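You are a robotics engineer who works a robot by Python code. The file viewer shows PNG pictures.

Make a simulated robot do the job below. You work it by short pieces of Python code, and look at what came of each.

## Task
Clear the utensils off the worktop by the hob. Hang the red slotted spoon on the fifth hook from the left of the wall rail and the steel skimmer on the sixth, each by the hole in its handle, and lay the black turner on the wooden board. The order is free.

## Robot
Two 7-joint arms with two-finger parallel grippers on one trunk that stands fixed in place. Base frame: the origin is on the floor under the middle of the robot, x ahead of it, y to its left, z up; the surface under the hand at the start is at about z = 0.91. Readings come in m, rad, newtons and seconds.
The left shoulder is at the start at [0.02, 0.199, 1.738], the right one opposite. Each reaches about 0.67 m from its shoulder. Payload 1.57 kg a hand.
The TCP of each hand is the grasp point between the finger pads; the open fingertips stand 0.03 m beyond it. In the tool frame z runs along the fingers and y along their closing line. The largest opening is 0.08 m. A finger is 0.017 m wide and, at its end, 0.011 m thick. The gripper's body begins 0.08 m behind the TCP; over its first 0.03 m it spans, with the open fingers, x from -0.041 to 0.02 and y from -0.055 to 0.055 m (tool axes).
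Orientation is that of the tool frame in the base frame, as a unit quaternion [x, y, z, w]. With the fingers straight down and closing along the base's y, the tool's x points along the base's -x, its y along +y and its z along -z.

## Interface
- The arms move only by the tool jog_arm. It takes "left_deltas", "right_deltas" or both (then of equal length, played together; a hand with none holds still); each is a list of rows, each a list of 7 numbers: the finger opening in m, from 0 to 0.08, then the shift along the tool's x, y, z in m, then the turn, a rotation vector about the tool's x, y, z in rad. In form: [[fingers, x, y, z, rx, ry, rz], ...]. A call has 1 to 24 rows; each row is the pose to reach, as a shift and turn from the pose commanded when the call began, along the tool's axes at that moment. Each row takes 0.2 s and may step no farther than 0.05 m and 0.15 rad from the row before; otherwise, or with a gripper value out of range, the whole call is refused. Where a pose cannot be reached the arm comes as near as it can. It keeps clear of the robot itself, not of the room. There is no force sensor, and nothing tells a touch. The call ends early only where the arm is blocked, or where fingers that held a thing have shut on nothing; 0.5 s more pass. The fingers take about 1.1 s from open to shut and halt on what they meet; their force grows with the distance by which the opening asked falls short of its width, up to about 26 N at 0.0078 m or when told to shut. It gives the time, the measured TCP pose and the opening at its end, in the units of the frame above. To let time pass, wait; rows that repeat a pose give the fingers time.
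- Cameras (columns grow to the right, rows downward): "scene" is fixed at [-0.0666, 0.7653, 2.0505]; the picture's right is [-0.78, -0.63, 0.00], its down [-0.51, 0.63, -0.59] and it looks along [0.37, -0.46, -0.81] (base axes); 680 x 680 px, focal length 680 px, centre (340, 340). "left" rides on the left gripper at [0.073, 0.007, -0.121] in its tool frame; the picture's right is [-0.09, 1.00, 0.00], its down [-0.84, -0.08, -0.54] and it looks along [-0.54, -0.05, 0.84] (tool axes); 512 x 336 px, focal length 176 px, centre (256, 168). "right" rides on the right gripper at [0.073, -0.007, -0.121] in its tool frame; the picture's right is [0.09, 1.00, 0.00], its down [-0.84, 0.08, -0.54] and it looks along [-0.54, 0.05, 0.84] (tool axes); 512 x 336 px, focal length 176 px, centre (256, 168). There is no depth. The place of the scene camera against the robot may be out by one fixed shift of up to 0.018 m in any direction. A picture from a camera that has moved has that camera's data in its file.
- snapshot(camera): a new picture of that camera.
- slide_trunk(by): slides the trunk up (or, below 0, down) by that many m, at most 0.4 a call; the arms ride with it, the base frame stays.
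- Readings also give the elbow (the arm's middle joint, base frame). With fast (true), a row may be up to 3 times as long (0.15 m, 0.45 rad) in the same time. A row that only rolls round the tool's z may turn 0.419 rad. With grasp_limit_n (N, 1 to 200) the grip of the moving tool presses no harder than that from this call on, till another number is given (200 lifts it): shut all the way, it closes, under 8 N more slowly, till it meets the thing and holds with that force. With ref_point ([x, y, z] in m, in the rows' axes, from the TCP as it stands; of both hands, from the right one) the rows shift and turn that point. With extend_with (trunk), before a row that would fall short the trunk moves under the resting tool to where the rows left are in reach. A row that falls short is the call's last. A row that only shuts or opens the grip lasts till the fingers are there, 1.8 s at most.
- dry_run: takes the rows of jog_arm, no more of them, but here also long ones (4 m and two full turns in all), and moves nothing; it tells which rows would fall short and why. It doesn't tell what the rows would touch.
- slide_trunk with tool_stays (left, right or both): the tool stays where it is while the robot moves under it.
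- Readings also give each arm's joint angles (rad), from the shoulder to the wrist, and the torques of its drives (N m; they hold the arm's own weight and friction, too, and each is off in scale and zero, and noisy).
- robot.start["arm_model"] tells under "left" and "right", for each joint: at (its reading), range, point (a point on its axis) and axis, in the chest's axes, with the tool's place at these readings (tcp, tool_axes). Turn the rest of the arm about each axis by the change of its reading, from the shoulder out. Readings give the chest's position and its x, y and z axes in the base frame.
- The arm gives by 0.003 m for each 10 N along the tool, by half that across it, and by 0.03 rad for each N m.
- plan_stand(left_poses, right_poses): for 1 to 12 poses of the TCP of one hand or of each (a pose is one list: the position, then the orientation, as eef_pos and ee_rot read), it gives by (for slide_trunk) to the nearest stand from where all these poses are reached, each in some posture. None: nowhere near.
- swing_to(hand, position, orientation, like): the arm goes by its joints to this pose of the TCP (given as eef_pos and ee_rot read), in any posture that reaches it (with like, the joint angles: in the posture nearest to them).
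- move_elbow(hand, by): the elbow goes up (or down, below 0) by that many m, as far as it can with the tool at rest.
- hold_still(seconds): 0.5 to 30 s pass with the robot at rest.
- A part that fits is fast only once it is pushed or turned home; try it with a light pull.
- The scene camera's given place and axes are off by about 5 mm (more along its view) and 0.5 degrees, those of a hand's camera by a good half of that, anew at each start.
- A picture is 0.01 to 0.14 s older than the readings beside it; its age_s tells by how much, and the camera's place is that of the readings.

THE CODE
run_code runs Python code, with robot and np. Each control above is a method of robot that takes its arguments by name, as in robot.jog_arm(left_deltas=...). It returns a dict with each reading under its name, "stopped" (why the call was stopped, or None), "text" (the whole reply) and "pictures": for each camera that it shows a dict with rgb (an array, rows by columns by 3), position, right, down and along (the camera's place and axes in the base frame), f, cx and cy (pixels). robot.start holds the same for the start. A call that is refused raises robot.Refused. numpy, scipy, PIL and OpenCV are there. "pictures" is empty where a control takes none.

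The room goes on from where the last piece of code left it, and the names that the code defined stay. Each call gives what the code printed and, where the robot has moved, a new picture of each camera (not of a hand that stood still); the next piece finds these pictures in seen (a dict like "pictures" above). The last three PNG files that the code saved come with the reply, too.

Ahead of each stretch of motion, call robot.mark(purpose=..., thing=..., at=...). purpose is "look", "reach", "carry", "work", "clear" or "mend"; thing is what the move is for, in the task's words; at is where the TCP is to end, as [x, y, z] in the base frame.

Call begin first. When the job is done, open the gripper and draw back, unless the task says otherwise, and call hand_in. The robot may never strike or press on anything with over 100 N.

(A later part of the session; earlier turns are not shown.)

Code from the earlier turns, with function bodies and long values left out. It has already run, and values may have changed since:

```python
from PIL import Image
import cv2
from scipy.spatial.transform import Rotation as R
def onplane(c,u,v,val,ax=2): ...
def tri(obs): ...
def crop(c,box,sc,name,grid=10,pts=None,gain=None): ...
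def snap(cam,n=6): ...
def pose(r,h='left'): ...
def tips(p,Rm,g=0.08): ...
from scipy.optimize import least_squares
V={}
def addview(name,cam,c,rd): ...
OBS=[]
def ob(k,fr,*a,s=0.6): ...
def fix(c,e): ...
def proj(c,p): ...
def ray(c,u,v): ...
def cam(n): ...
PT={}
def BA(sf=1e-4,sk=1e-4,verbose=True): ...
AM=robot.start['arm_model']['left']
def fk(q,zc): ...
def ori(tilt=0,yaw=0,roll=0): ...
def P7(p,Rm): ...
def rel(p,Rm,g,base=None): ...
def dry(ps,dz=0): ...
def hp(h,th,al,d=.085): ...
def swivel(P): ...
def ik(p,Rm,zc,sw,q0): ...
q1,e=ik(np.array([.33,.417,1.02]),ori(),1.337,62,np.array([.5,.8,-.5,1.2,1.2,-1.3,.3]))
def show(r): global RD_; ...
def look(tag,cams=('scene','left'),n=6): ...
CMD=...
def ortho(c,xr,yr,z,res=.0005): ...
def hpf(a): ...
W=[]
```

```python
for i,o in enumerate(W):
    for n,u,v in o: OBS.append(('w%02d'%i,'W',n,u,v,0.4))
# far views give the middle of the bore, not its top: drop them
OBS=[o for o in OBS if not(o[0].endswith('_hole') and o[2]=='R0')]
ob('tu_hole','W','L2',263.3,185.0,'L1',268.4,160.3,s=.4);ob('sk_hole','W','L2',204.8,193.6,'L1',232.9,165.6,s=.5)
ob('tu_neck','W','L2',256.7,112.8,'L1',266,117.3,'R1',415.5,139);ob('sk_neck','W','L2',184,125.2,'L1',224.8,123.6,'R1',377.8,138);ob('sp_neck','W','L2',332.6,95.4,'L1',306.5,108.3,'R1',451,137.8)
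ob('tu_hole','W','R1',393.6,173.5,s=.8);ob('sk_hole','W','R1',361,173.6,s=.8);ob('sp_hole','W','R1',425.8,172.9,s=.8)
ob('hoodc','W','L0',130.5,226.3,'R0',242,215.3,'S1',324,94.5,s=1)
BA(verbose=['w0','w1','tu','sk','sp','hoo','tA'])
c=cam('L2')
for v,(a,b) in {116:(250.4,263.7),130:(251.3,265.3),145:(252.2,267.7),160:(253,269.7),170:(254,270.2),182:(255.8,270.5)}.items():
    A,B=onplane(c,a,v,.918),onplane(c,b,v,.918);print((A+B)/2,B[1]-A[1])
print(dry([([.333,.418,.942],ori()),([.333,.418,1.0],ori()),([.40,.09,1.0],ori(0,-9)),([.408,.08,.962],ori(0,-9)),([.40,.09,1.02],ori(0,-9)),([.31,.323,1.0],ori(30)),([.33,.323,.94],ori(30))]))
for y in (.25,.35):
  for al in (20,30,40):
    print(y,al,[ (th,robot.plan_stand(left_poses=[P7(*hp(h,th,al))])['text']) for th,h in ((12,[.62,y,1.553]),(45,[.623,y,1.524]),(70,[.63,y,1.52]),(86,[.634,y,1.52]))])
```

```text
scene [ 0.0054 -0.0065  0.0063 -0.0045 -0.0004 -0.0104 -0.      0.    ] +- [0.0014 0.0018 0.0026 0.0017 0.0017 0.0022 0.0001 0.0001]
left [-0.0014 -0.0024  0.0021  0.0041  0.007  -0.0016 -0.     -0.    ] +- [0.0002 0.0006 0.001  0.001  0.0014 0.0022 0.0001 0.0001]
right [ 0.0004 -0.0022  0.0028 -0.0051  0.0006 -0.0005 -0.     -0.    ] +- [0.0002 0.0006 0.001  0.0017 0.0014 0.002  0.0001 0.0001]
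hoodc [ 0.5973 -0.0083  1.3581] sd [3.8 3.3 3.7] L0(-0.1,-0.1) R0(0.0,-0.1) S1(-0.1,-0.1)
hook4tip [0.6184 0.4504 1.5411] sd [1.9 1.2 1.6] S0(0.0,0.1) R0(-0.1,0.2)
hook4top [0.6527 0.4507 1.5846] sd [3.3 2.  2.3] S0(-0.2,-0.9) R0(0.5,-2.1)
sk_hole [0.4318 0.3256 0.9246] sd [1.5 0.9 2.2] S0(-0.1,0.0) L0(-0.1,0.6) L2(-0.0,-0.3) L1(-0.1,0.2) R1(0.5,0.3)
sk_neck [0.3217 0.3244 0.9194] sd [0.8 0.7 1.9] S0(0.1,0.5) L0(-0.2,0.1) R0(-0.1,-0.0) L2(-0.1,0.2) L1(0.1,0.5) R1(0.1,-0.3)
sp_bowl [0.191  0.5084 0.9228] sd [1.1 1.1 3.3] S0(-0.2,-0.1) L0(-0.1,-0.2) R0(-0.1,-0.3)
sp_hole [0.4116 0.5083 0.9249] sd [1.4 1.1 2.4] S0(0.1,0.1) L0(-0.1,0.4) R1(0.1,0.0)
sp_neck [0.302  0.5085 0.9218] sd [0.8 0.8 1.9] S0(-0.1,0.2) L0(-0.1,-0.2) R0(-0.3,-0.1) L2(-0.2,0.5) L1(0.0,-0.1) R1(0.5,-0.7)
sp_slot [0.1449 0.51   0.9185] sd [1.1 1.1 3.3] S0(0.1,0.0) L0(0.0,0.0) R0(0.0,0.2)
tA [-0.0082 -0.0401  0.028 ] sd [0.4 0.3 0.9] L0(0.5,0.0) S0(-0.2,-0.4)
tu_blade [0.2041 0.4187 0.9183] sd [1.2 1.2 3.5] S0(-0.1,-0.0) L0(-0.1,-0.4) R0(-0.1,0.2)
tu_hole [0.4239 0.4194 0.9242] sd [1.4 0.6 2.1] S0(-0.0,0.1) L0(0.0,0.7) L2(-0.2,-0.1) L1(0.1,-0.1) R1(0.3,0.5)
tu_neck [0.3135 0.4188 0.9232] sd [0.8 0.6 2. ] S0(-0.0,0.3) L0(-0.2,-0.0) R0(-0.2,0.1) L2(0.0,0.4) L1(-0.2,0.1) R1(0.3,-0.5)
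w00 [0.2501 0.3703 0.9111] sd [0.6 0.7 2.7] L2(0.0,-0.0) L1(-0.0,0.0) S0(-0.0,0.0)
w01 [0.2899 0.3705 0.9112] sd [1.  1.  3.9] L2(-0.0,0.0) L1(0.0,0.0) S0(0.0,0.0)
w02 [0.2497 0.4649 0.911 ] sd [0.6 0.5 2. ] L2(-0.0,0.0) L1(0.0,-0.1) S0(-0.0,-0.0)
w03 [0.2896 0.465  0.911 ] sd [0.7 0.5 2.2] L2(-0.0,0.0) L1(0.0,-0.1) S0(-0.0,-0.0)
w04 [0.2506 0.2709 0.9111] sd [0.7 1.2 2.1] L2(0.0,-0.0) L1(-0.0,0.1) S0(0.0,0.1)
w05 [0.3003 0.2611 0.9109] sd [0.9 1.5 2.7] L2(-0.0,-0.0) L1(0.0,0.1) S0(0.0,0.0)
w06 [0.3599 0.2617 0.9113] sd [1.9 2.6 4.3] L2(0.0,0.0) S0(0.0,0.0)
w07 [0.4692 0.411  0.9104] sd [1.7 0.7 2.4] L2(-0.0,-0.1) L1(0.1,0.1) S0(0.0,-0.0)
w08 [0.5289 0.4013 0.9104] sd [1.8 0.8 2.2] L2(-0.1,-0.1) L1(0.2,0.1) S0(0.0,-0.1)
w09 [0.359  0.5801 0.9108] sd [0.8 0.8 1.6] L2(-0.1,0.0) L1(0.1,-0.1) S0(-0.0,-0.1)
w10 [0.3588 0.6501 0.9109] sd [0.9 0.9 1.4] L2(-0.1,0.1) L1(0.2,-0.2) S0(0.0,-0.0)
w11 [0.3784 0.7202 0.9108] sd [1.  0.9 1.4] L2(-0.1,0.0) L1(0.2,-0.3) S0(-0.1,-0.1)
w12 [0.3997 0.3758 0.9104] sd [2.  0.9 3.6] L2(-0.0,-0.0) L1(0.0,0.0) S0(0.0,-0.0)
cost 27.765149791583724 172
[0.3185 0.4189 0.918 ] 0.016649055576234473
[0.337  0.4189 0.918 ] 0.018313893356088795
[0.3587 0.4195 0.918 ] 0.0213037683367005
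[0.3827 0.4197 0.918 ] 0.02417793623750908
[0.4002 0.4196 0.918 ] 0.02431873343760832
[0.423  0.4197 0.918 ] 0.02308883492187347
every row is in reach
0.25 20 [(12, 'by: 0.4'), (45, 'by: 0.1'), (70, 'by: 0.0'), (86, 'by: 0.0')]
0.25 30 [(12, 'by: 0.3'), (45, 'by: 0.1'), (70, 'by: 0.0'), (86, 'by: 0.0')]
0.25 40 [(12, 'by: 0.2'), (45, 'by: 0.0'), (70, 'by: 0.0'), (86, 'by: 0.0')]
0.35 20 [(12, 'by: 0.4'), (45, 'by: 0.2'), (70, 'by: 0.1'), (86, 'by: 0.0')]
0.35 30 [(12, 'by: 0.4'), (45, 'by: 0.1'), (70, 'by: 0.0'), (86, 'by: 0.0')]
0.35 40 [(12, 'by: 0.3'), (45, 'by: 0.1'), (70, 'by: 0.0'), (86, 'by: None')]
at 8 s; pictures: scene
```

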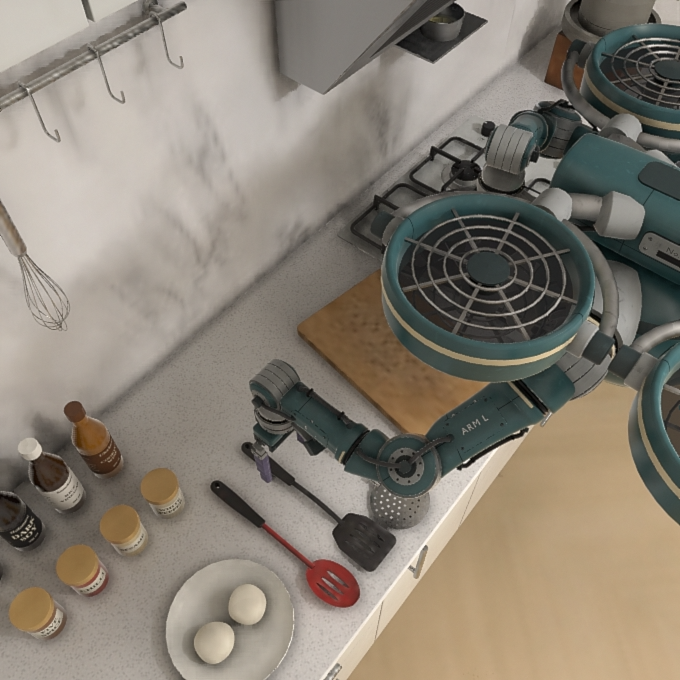

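```python
from scipy.spatial.transform import Slerp
from scipy.ndimage import gaussian_filter1d
GAP=[0.08]
def path(wps,n=None,vs=0.04,vr=0.13,sm=0.0):
    # wps: (p,R,g); eased, corners rounded by sm (share of the whole way)
    Pp=np.array([CMD[0]]+[np.array(w[0],float) for w in wps]);Rs=R.from_matrix([CMD[1]]+[w[1] for w in wps]);G=np.array([GAP[0]]+[w[2] for w in wps])
    d=np.maximum(np.maximum(np.linalg.norm(np.diff(Pp,axis=0),axis=1)/vs,(Rs[:-1].inv()*Rs[1:]).magnitude()/vr),1e-3)
    s=np.r_[0,np.cumsum(d)];T=s[-1];N=400;ss=np.linspace(0,T,N)
    X=np.c_[np.interp(ss,s,G),np.stack([np.interp(ss,s,Pp[:,i]) for i in range(3)],1),(Rs[0].inv()*Slerp(s,Rs)(ss)).as_rotvec()]
    if sm:
        Xe=np.r_[2*X[0]-X[:0:-1],X,2*X[-1]-X[-2::-1]];X=gaussian_filter1d(Xe,sm*N,axis=0)[N-1:2*N-1]
    n=n or int(np.ceil(T))+1
    w=np.ones(n)
    if n>2: w[0]=w[-1]=.5
    t=np.cumsum(w)/w.sum()*T
    Y=np.stack([np.interp(t,ss,X[:,i]) for i in range(7)],1)
    return [(y[1:4],CMD[1]@R.from_rotvec(y[4:]).as_matrix(),float(np.clip(y[0],0,.08))) for y in Y]
def run(ps,check=True,**kw):
    global CMD
    rows=[rel(*p) for p in ps]
    if check:
        t=robot.dry_run(left_deltas=rows)['text']
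        if 'every row' not in t: raise RuntimeError(t)
    r=robot.jog_arm(left_deltas=rows,**kw);show(r)
    CMD=[np.array(ps[-1][0],float),ps[-1][1]];GAP[0]=ps[-1][2]
    p,M=pose(r);print('   err mm',np.round((p-CMD[0])*1e3,1),'deg',np.round(np.degrees(R.from_matrix(M@CMD[1].T).as_rotvec()),2))
    if r['stopped']: raise RuntimeError(r['text'])
    return r
def grip(g,**kw): return run([(CMD[0],CMD[1],g)],check=False,**kw)
robot.mark(purpose='reach',thing='black turner',at=[.331,.418,.942])
run(path([([.331,.418,.942],ori(),.045)],n=4))
look(3)
crop(V['L3']['c'],(160,80,360,260),6,'c1.png',gain=.7)
grip(0.0)
look(4,('scene','left','right'))
crop(V['L4']['c'],(160,80,360,260),6,'c2.png',gain=.7)
crop(V['R4']['c'],(340,20,512,220),6,'c3.png',gain=.7)
```

```text
stop: None t 8.9 p [0.3314 0.4187 0.9437] tilt 0.0 gap 0.0444 q [0.482, 0.834, -0.398, 1.063, 0.918, -1.433, -0.136] tau [5.7, 6.65, 3.07, 1.8, -0.04, 0.08, -0.05] chest 1.3362 elb [0.1183, 0.3684, 1.1985]
   err mm [0.4 0.7 1.7] deg [-0.23  0.    0.  ]
stop: None t 10.4 p [0.3312 0.419  0.944 ] tilt 0.0 gap 0.0078 q [0.48, 0.836, -0.398, 1.066, 0.918, -1.433, -0.134] tau [5.71, 6.16, 2.88, 1.64, 0.03, 0.02, -0.09] chest 1.3362 elb [0.1205, 0.3709, 1.1993]
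   err mm [0.2 1.  2. ] deg [-0.11  0.    0.  ]
at 10 s; pictures: scene, left, c1.png, c2.png, c3.png
```

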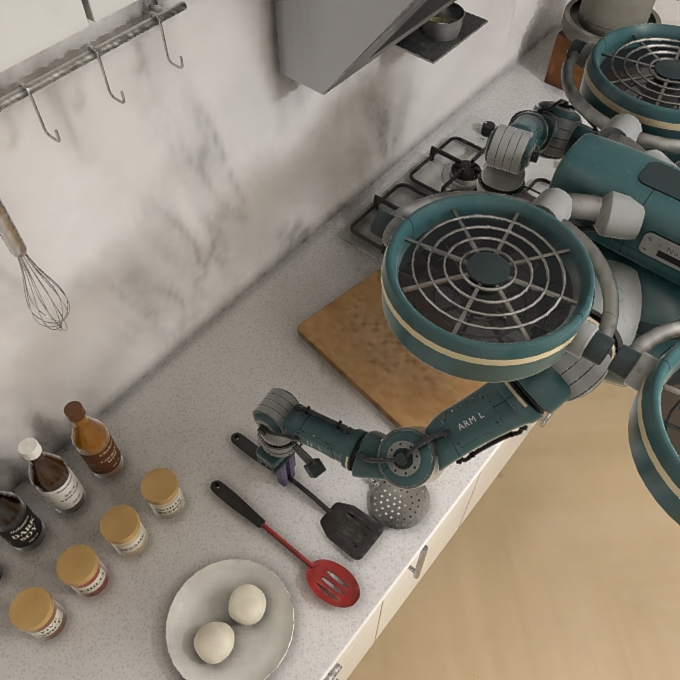

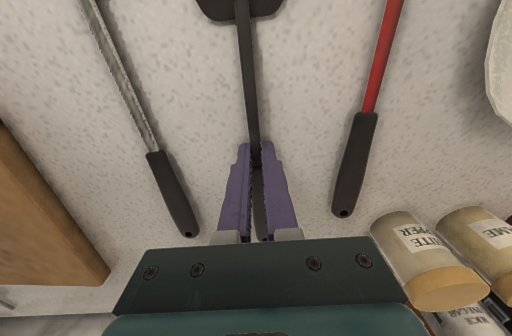

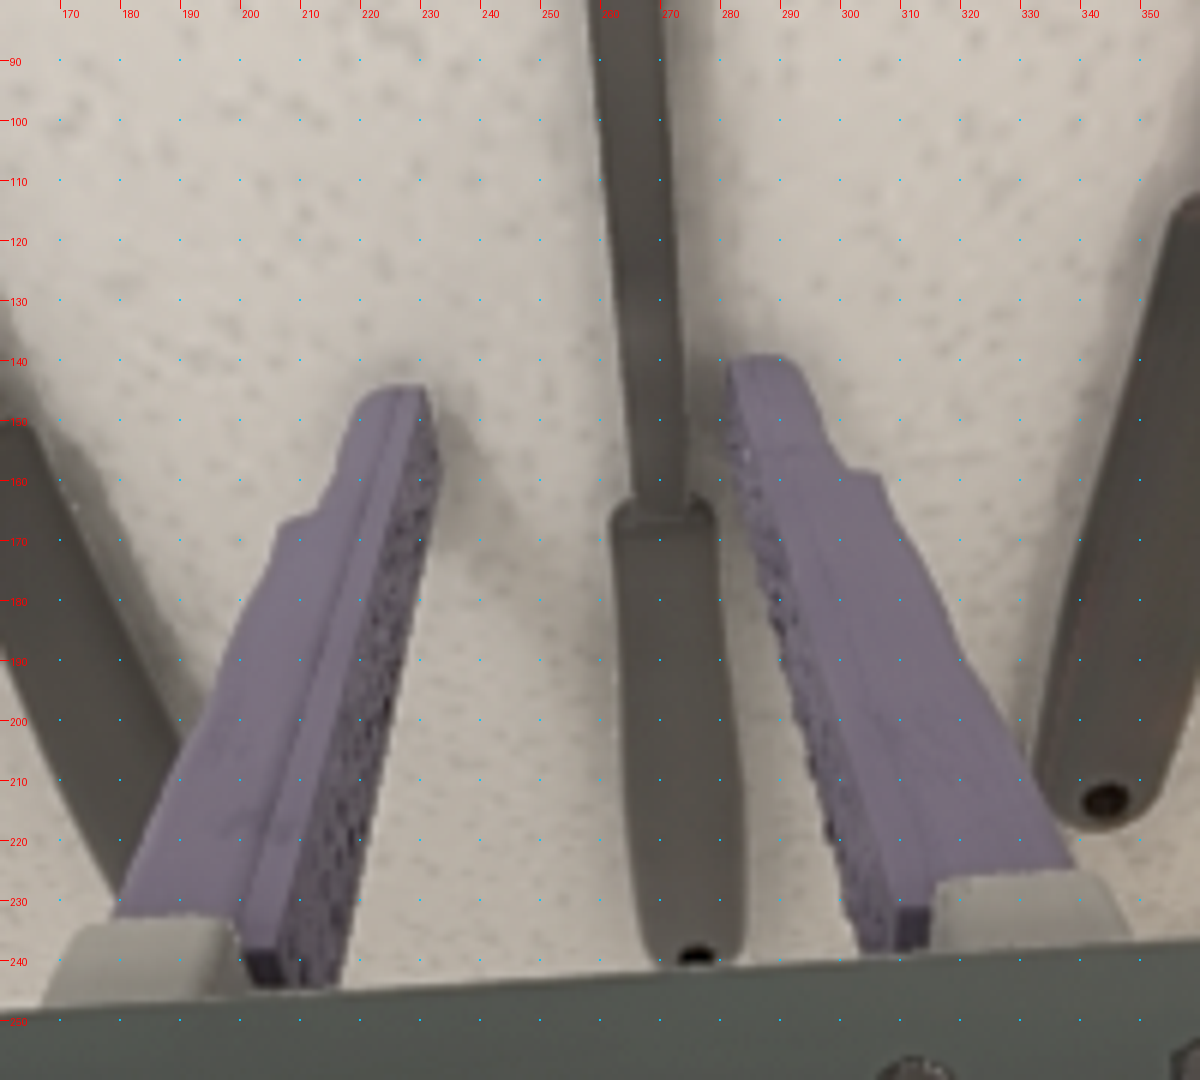

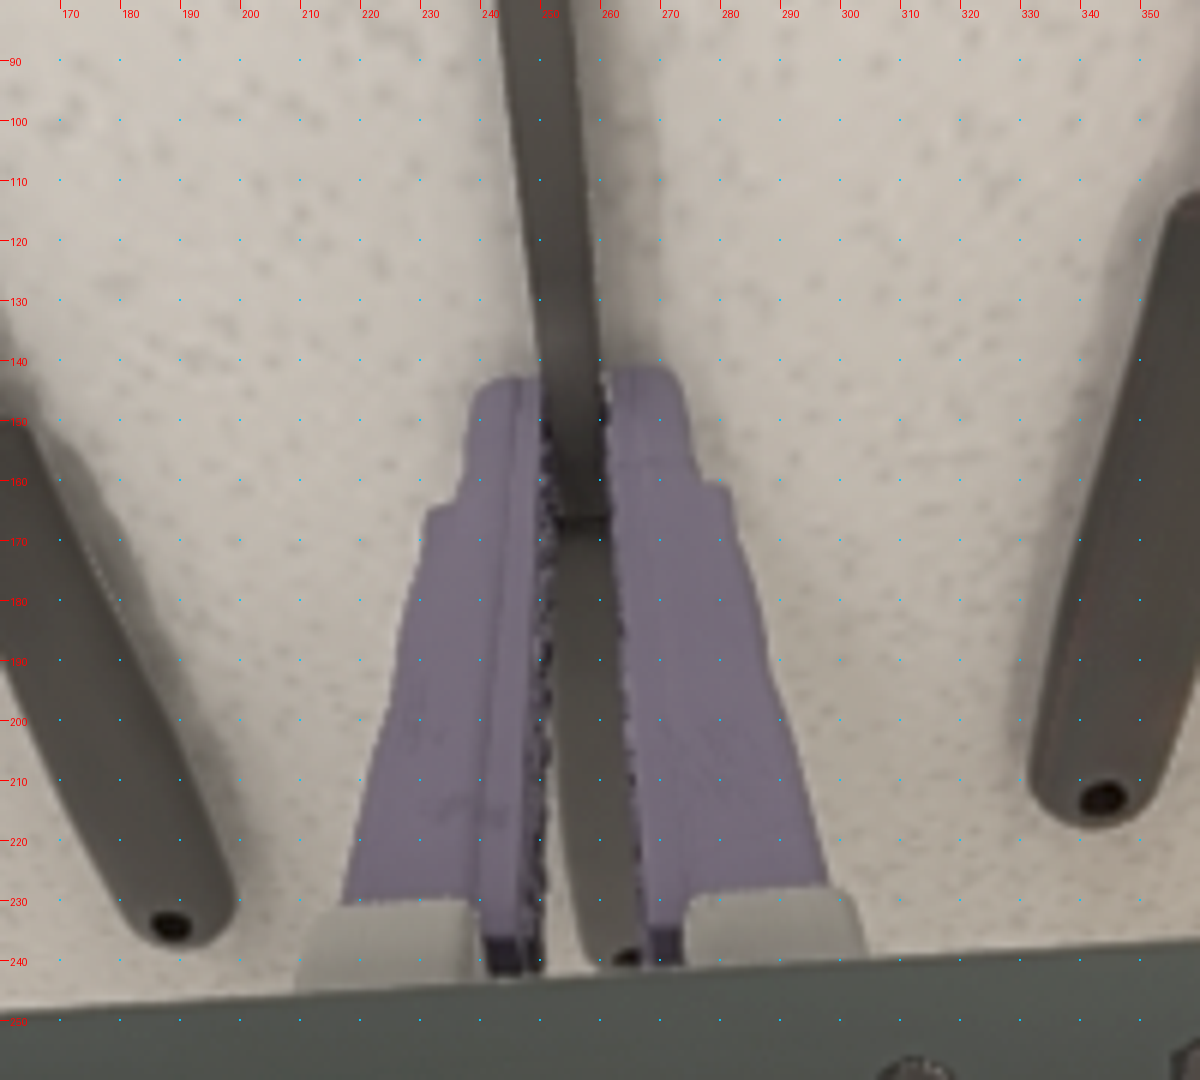

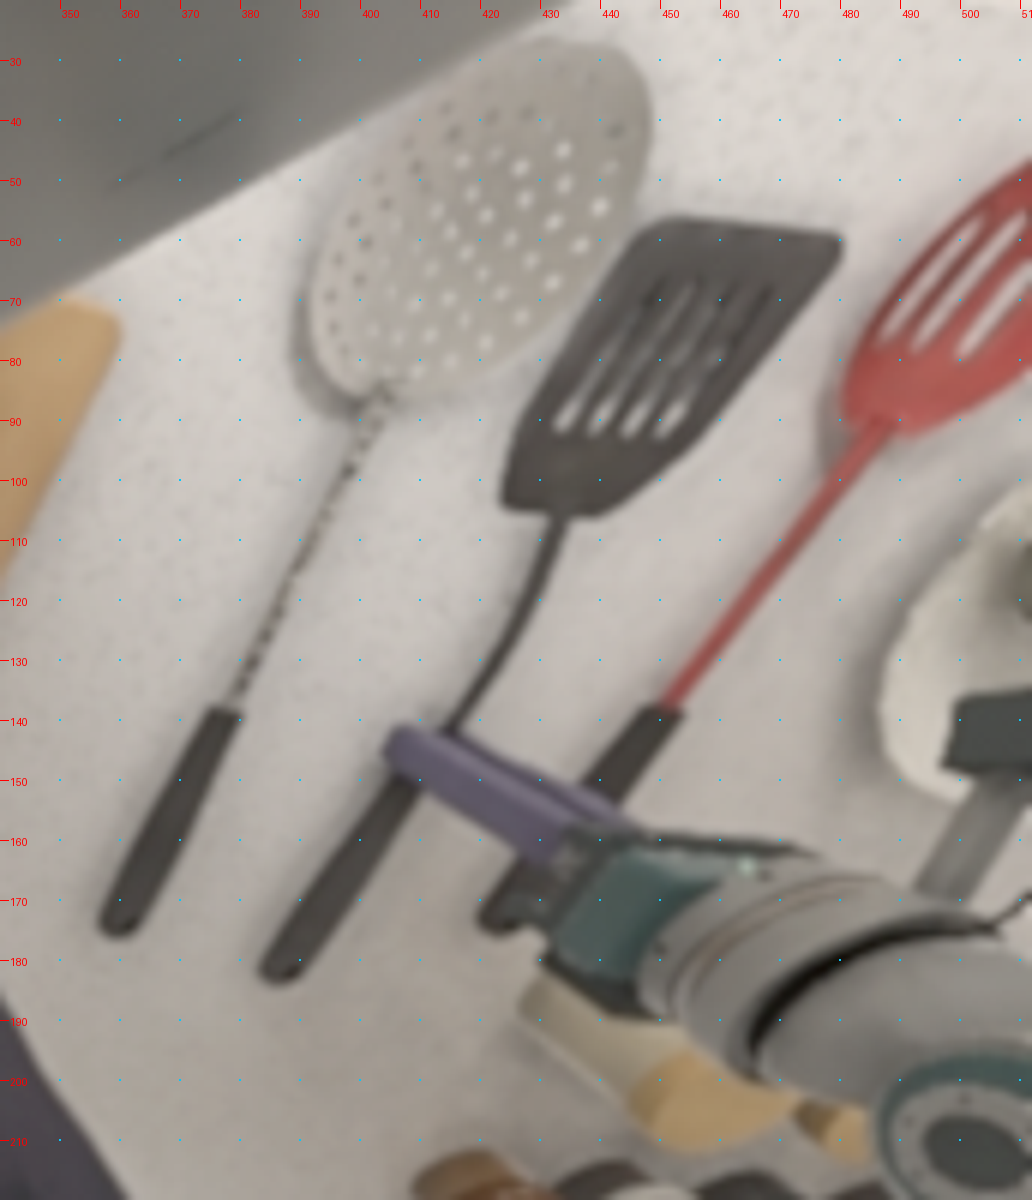

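```python
ims=[crop(V[n]['c'],(190,370,450,630),3,None,grid=20) for n in('S2','S3','S4')]
im=Image.new('RGB',(780*3,780))
for i,a in enumerate(ims): im.paste(a,(780*i,0))
im.save('c1.png')
crop(V['L3']['c'],(0,0,512,336),3,'c2.png',grid=20,pts=[proj(cam('L3'),PT[k]) for k in('sk_hole','sp_hole','tu_hole','sk_neck','sp_neck','tu_neck')])
for n,a,b in (('L3',(270.3,165),(276,239.8)),('L4',(257,166),(264.7,240))):
    print(n,onplane(cam(n),*a,.922),onplane(cam(n),*b,.9245))
print(proj(cam('L4'),PT['sk_hole']),proj(cam('L4'),PT['sp_hole']))
print(RD_['text'])
```

```text
L3 [0.3419 0.4279 0.922 ] [0.4498 0.43   0.9245]
L4 [0.3419 0.4159 0.922 ] [0.4492 0.4163 0.9245]
[189.1751 235.4175] [345.8696 214.4147]
clock: 10.4
left_eef_pos: [0.3312, 0.419, 0.944]
left_ee_rot: [0.0, 1.0, -0.001, 0.0]
left_finger_gap: 0.0078
left_joint angles: [0.48, 0.836, -0.398, 1.066, 0.918, -1.433, -0.134]
left_joint torques: [5.71, 6.16, 2.88, 1.64, 0.03, 0.02, -0.09]
left_elbow: [0.1205, 0.3709, 1.1993]
right_eef_pos: [0.2417, 0.0015, 1.2209]
right_ee_rot: [-0.001, 1.0, 0.0, 0.0]
right_finger_gap: 0.0799
right_joint angles: [1.531, 0.098, -1.131, 1.88, -1.471, 1.997, -1.347]
right_joint torques: [7.2, -0.24, 3.96, -0.23, 0.04, -0.03, 0.01]
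right_elbow: [0.261, -0.2001, 1.3374]
left joints allow a turn about the tool's z of: [2.967, -4.014]
trunk travel left (down, up): [-0.713, 0.527]
chest position: [0.001, 0.0007, 1.3362]
chest axes: [[1.0, 0.0, 0.0], [0.0, 1.0, 0.0], [0.0, 0.0, 1.0]]
at 10 s; pictures: c2.png
```

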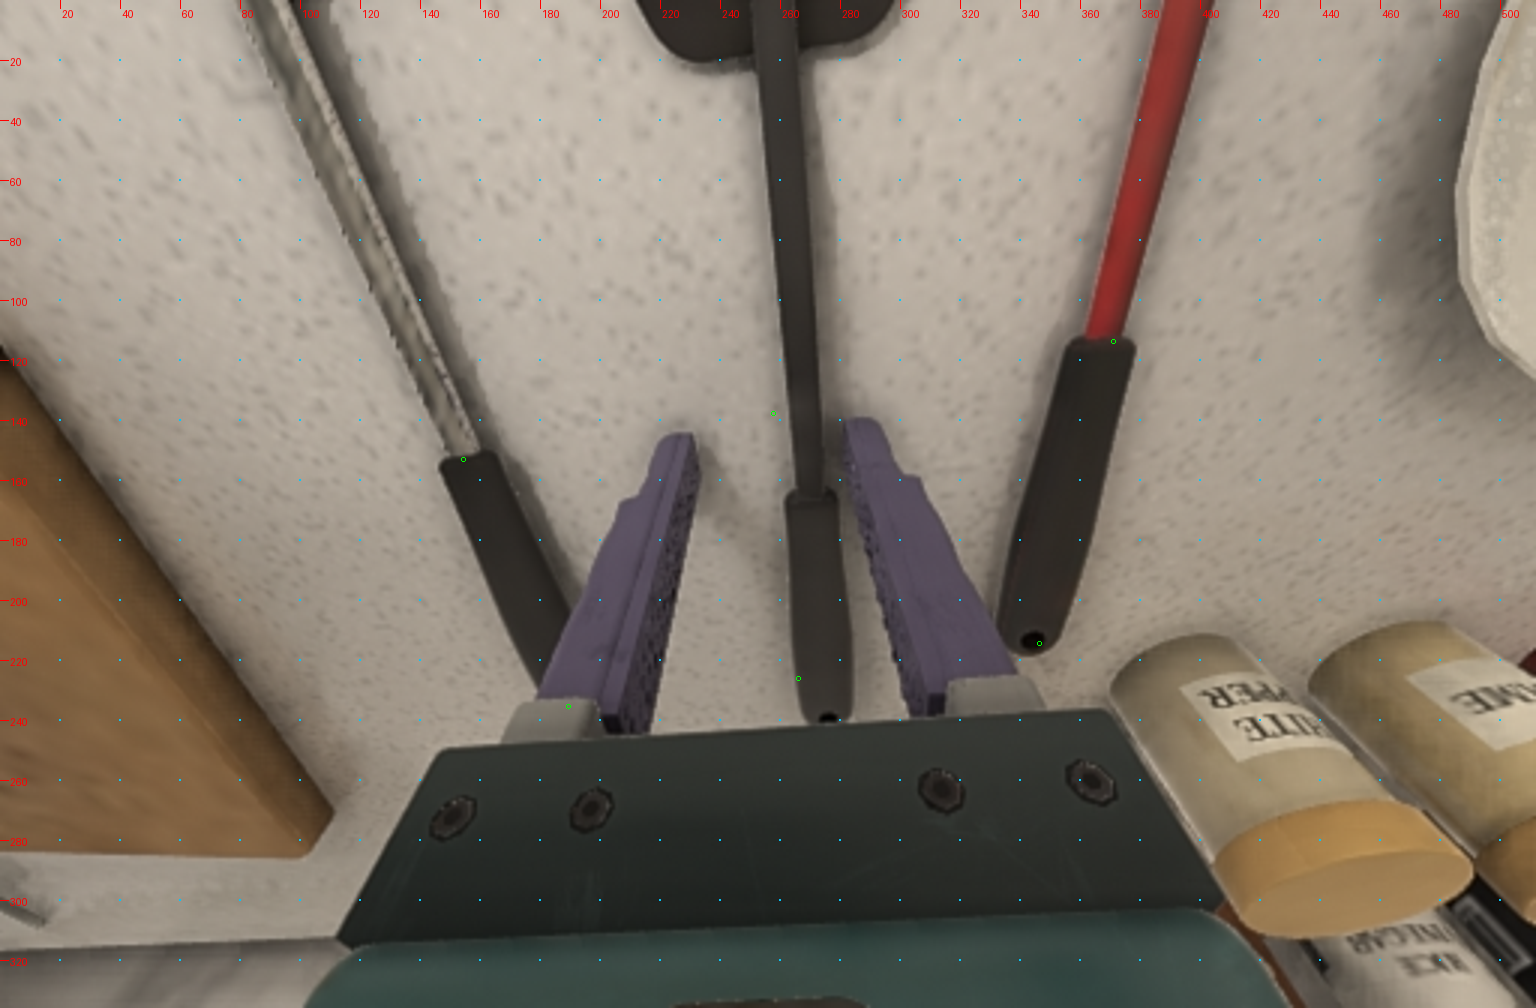

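```python
for z in np.arange(.922,.942,.002):
    A=[hpf(ortho(cam(n),(.27,.41),(.02,.12),z)) for n in('L1','S0','L0')]
    print(round(z,3),round(np.corrcoef(A[0].ravel(),A[1].ravel())[0,1],3),round(np.corrcoef(A[0].ravel(),A[2].ravel())[0,1],3))
robot.mark(purpose='carry',thing='black turner',at=[.376,.078,.963])
run(path([([.331,.418,1.01],ori(),0),([.376,.085,1.01],ori(0,-9),0),([.376,.078,.985],ori(0,-9),0)],sm=.04))
look(5,('scene','left','right'))
crop(V['L5']['c'],(0,0,512,336),3,'c1.png',grid=20);crop(V['R5']['c'],(180,40,460,260),5,'c2.png',grid=20)
```

```text
0.922 0.754 0.422
0.924 0.822 0.585
0.926 0.882 0.732
0.928 0.926 0.842
0.93 0.95 0.901
0.932 0.953 0.902
0.934 0.933 0.842
0.936 0.89 0.727
0.938 0.825 0.57
0.94 0.742 0.393
stop: None t 13.2 p [0.3756 0.0791 0.9848] tilt 0.1 gap 0.0078 q [0.756, 0.131, -0.796, 1.276, 0.604, -1.754, 0.555] tau [7.91, -0.37, 2.69, 2.85, 0.06, 0.04, -0.1] chest 1.3362 elb [0.1968, 0.2104, 1.1788]
   err mm [-0.4  1.1 -0.2] deg [-0.24 -0.1   0.05]
at 13 s; pictures: scene, left, c1.png, c2.png
```

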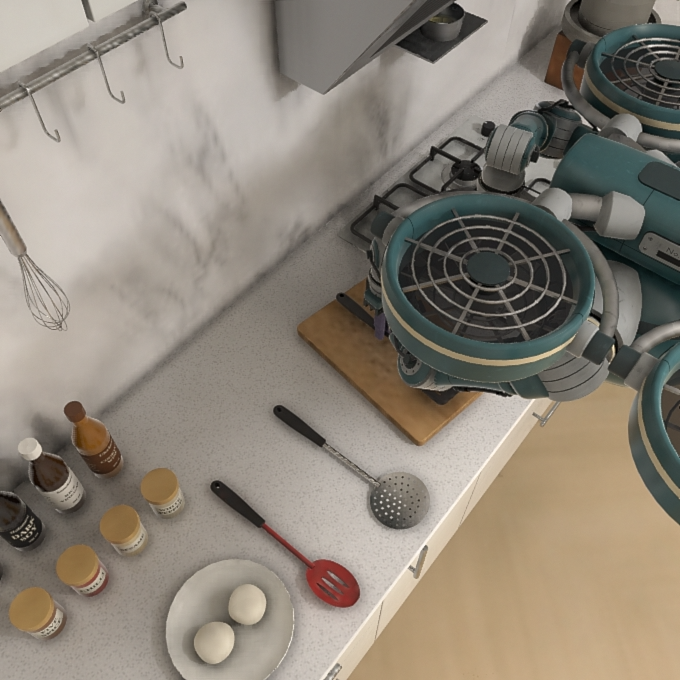

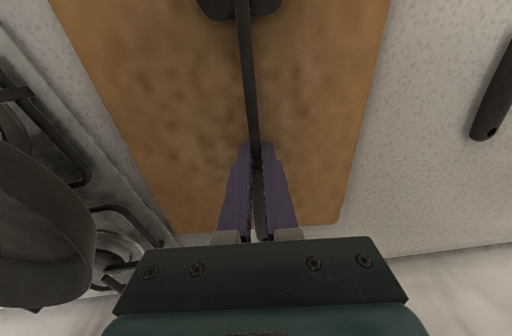

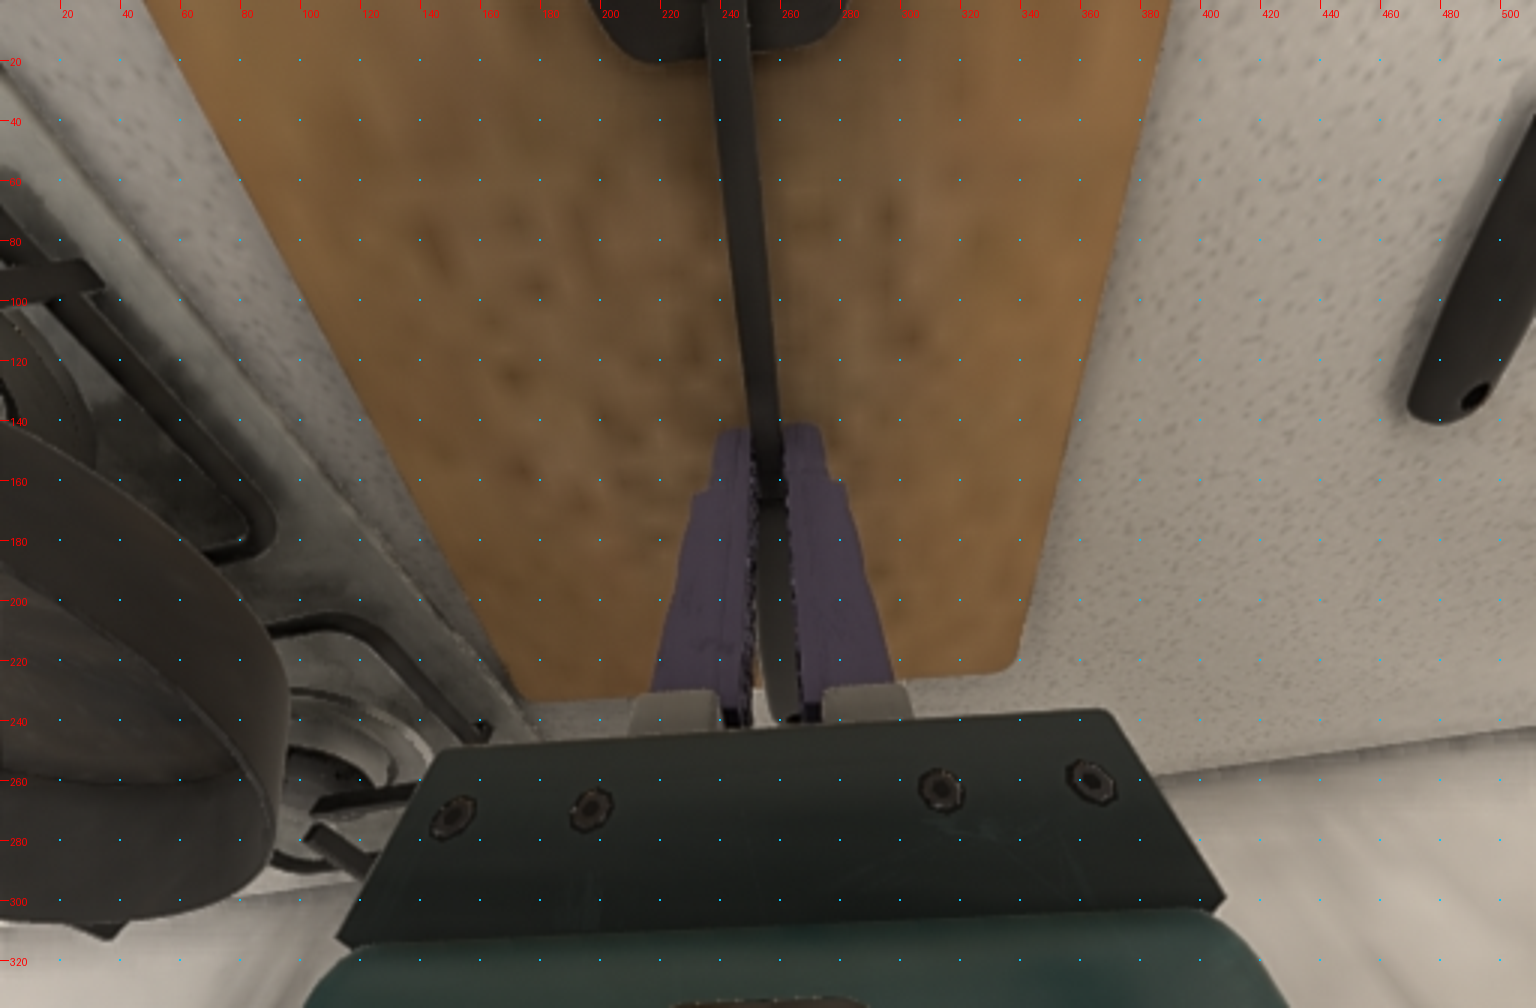

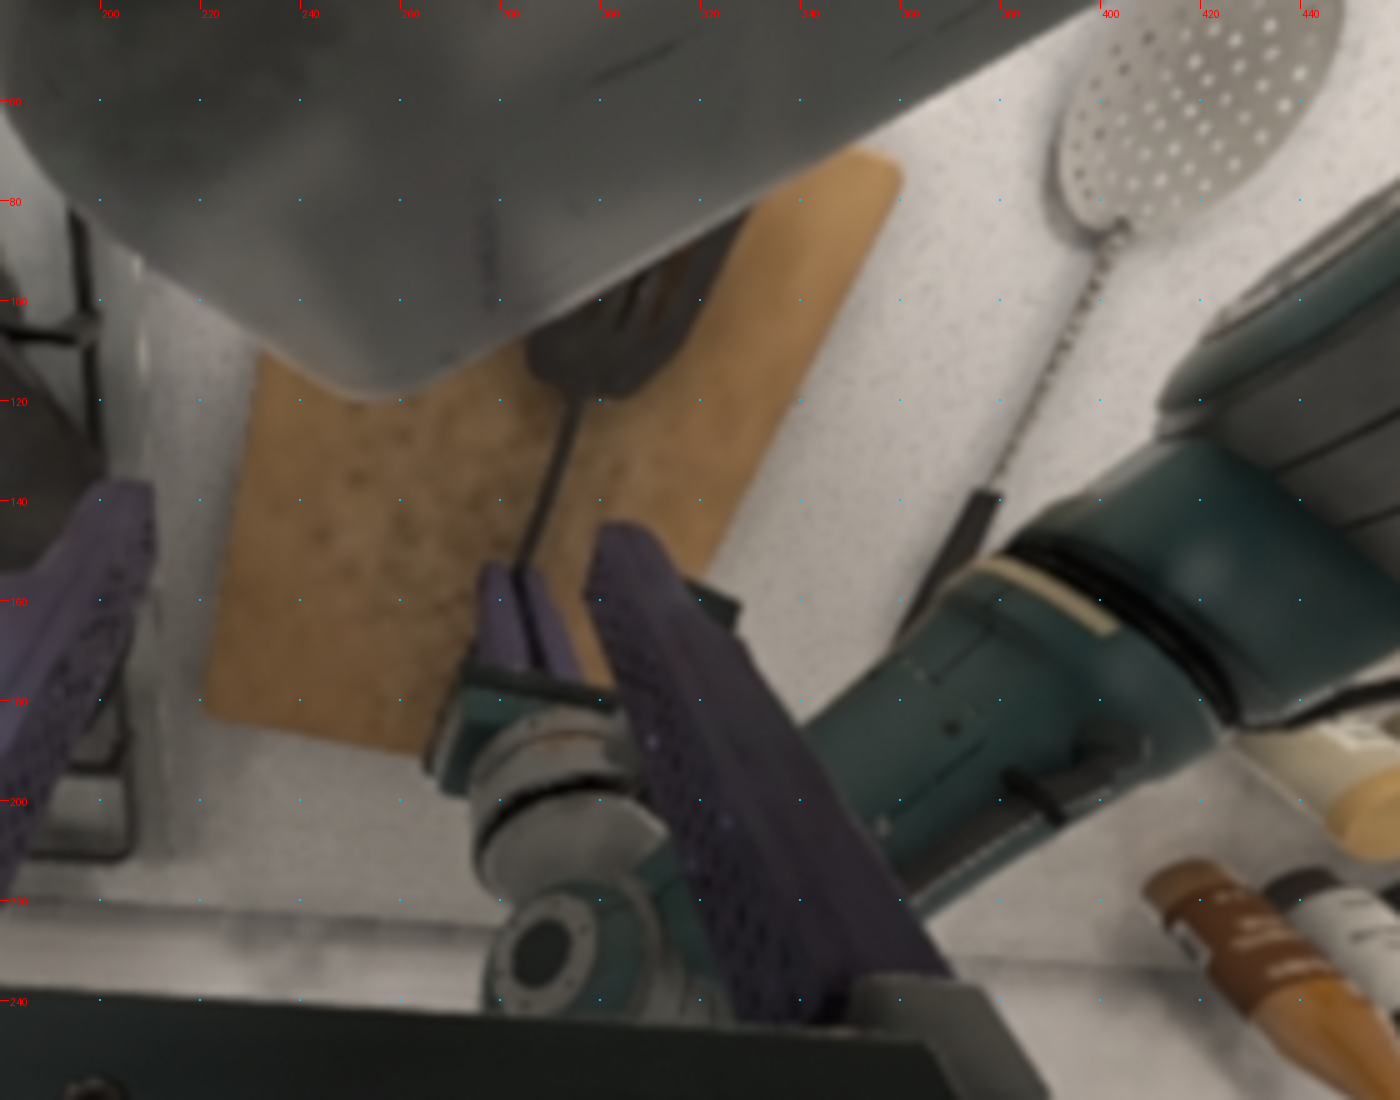

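```python
Sc=cam('S0')
def f(x):
    return [np.linalg.norm(onplane(Sc,u,v,x[2]+zc)[:2]-x[:2])-x[3] for zc,pp in((1.3376,[(386,305),(400,335),(440,368),(500,381),(550,368),(585,330)]),(1.7374,[(455,0),(488,20),(530,34),(600,42),(640,40),(680,33)])) for u,v in pp]
so=least_squares(f,[.15,.25,.15,.11]);print('fan',so.x,so.fun)
import re
def short(t): return re.sub(r'; (another|with ext|the last).*','',t).replace('left hand would fall short: ','')
for y,d in ((.25,.095),(.35,.085)):
  for al in (25,32,40):
    for zc in (1.70,1.65,1.6,1.55,1.5):
        dz=1.3362-zc
        ps=[([.38,.25,1.05],ori(20)),([.45,y,1.15],ori(al+12))]+[(hp(h,th,al,d)[0]+[0,0,dz],ori(al+th)) for th,h in ((12,[.58,y,1.556]),(12,[.62,y,1.556]),(12,[.62,y,1.533]),(30,[.621,y,1.528]),(45,[.623,y,1.524]),(55,[.625,y,1.522]),(65,[.628,y,1.521]),(75,[.631,y,1.52]),(86,[.634,y,1.52]))]
        print(y,al,zc,short(dry(ps)))
```

```text
fan [0.1341 0.2349 0.0726 0.1217] [-0.0015 -0.0012  0.0006  0.0008  0.0002  0.0022 -0.0003  0.0027  0.003  -0.0002 -0.0024 -0.0038]
0.25 25 1.7 row 10, 11 (row 10: the arm is stretched; short by 0.008 m and 0.07 rad
0.25 25 1.65 row 11 (row 11: the arm is stretched; short by 0.017 m and 0.157 rad
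0.25 25 1.6 row 11 (row 11: the arm is stretched; short by 0.005 m and 0.035 rad
0.25 25 1.55 row 3 (row 3: the arm would meet the robot's body; short by 0.058 m and 0.0 rad
0.25 25 1.5 row 3, 4, 5 (row 3: the arm would meet the robot's body; short by 0.118 m and 0.0 rad
0.25 32 1.7 row 10, 11 (row 10: the arm is stretched; short by 0.018 m and 0.14 rad
0.25 32 1.65 row 10, 11 (row 10: the arm is stretched; short by 0.004 m and 0.035 rad
0.25 32 1.6 row 11 (row 11: the arm is stretched; short by 0.015 m and 0.122 rad
0.25 32 1.55 row 3, 11 (row 3: the arm would meet the robot's body; short by 0.084 m and 0.0 rad
0.25 32 1.5 row 3, 4, 5, 6 (row 3: the arm would meet the robot's body; short by 0.138 m and 0.0 rad
0.25 40 1.7 row 9, 10, 11 (row 9: the arm is stretched; short by 0.008 m and 0.052 rad
0.25 40 1.65 row 10, 11 (row 10: the arm is stretched; short by 0.015 m and 0.122 rad
0.25 40 1.6 row 3, 11 (row 3: the arm would meet the robot's body; short by 0.031 m and 0.0 rad
0.25 40 1.55 row 3, 4, 5, 6, 11 (row 3: the arm would meet the robot's body; short by 0.085 m and 0.0 rad
0.25 40 1.5 row 3, 4, 5, 6, 11 (row 3: the arm would meet the robot's body; short by 0.136 m and 0.0 rad
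0.35 25 1.7 row 10, 11 (row 10: the arm is stretched; short by 0.016 m and 0.14 rad
0.35 25 1.65 row 11 (row 11: the arm is stretched; short by 0.024 m and 0.227 rad
0.35 25 1.6 row 11 (row 11: the arm is stretched; short by 0.012 m and 0.105 rad
0.35 25 1.55 row 4 (row 4: the arm would meet the robot's body; short by 0.02 m and 0.0 rad
0.35 25 1.5 row 3, 4, 5, 6 (row 3: the arm would meet the robot's body; short by 0.059 m and 0.0 rad
0.35 32 1.7 row 9, 10, 11 (row 9: the arm is stretched; short by 0.004 m and 0.035 rad
0.35 32 1.65 row 10, 11 (row 10: the arm is stretched; short by 0.012 m and 0.105 rad
0.35 32 1.6 row 11 (row 11: the arm is stretched; short by 0.021 m and 0.192 rad
0.35 32 1.55 row 11 (row 11: the arm is stretched; short by 0.012 m and 0.087 rad
0.35 32 1.5 row 3, 4, 5 (row 3: the arm would meet the robot's body; short by 0.059 m and 0.0 rad
0.35 40 1.7 row 9, 10, 11 (row 9: the arm is stretched; short by 0.015 m and 0.122 rad
0.35 40 1.65 row 10, 11 (row 10: the arm is stretched; short by 0.022 m and 0.192 rad
0.35 40 1.6 row 10, 11 (row 10: the arm is stretched; short by 0.01 m and 0.087 rad
0.35 40 1.55 row 11 (row 11: the arm is stretched; short by 0.021 m and 0.192 rad
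0.35 40 1.5 row 3, 4, 11 (row 3: the arm would meet the robot's body; short by 0.058 m and 0.0 rad
at 13 s; pictures: scene
```

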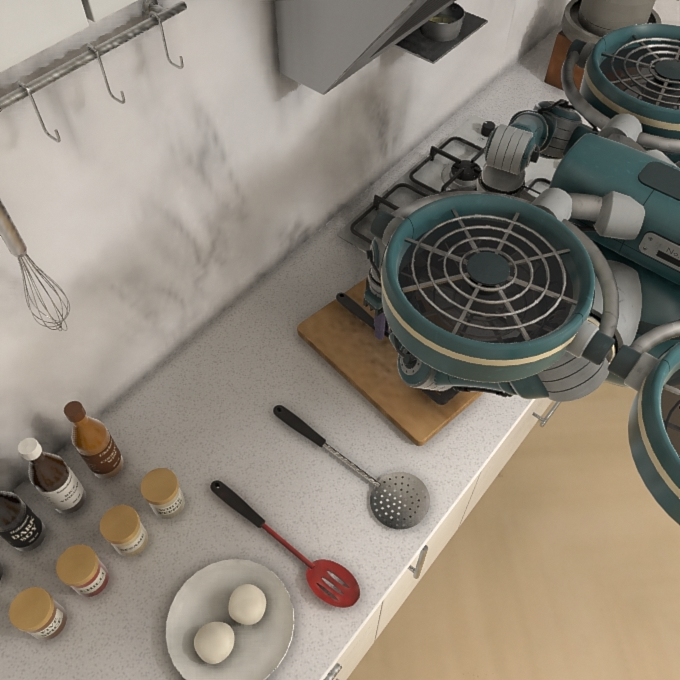

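```python
run(path([([.376,.078,.9635],ori(0,-9),0)],n=3))
robot.mark(purpose='clear',thing='black turner',at=[.372,.085,1.01])
grip(.04)
look(6,('left','right'))
ps=path([([.374,.08,1.015],ori(0,-9),.045),([.315,.324,1.015],ori(30),.05),([.318,.324,.975],ori(30),.05)],sm=.04)
robot.mark(purpose='reach',thing='steel skimmer',at=[.32,.324,.941])
run(ps)
look(7,('scene','left','right'))
crop(V['L7']['c'],(0,0,512,336),3,'c1.png',grid=20);crop(V['R7']['c'],(180,40,460,260),5,'c2.png',grid=20);crop(V['L7']['c'],(220,100,360,200),10,'c3.png',gain=.6)
```

```text
stop: None t 14.3 p [0.3749 0.0781 0.9649] tilt 0.1 gap 0.0077 q [0.738, 0.12, -0.808, 1.206, 0.588, -1.679, 0.529] tau [7.53, -0.16, 2.1, 2.11, -0.17, 0.14, -0.08] chest 1.3362 elb [0.194, 0.2092, 1.1727]
   err mm [-1.1  0.1  1.4] deg [-0.35 -0.09  0.05]
stop: None t 15.3 p [0.3772 0.078  0.9627] tilt 0.1 gap 0.0401 q [0.737, 0.119, -0.81, 1.203, 0.586, -1.676, 0.527] tau [7.79, -0.37, 2.27, 2.56, 0.05, 0.0, -0.06] chest 1.3362 elb [0.1942, 0.2088, 1.1729]
   err mm [ 1.2  0.  -0.8] deg [-0.35 -0.09  0.05]
stop: None t 17.8 p [0.3186 0.3235 0.9739] tilt 29.9 gap 0.0492 q [-0.253, 1.054, -0.211, 2.002, 0.606, -0.935, 0.604] tau [2.59, 6.0, 3.86, 2.14, -0.26, 0.31, -0.01] chest 1.3382 elb [0.0144, 0.4056, 1.2152]
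   err mm [ 0.6 -0.5 -1.1] deg [ 0.14  0.09 -0.08]
at 18 s; pictures: scene, left, c1.png, c2.png, c3.png
```

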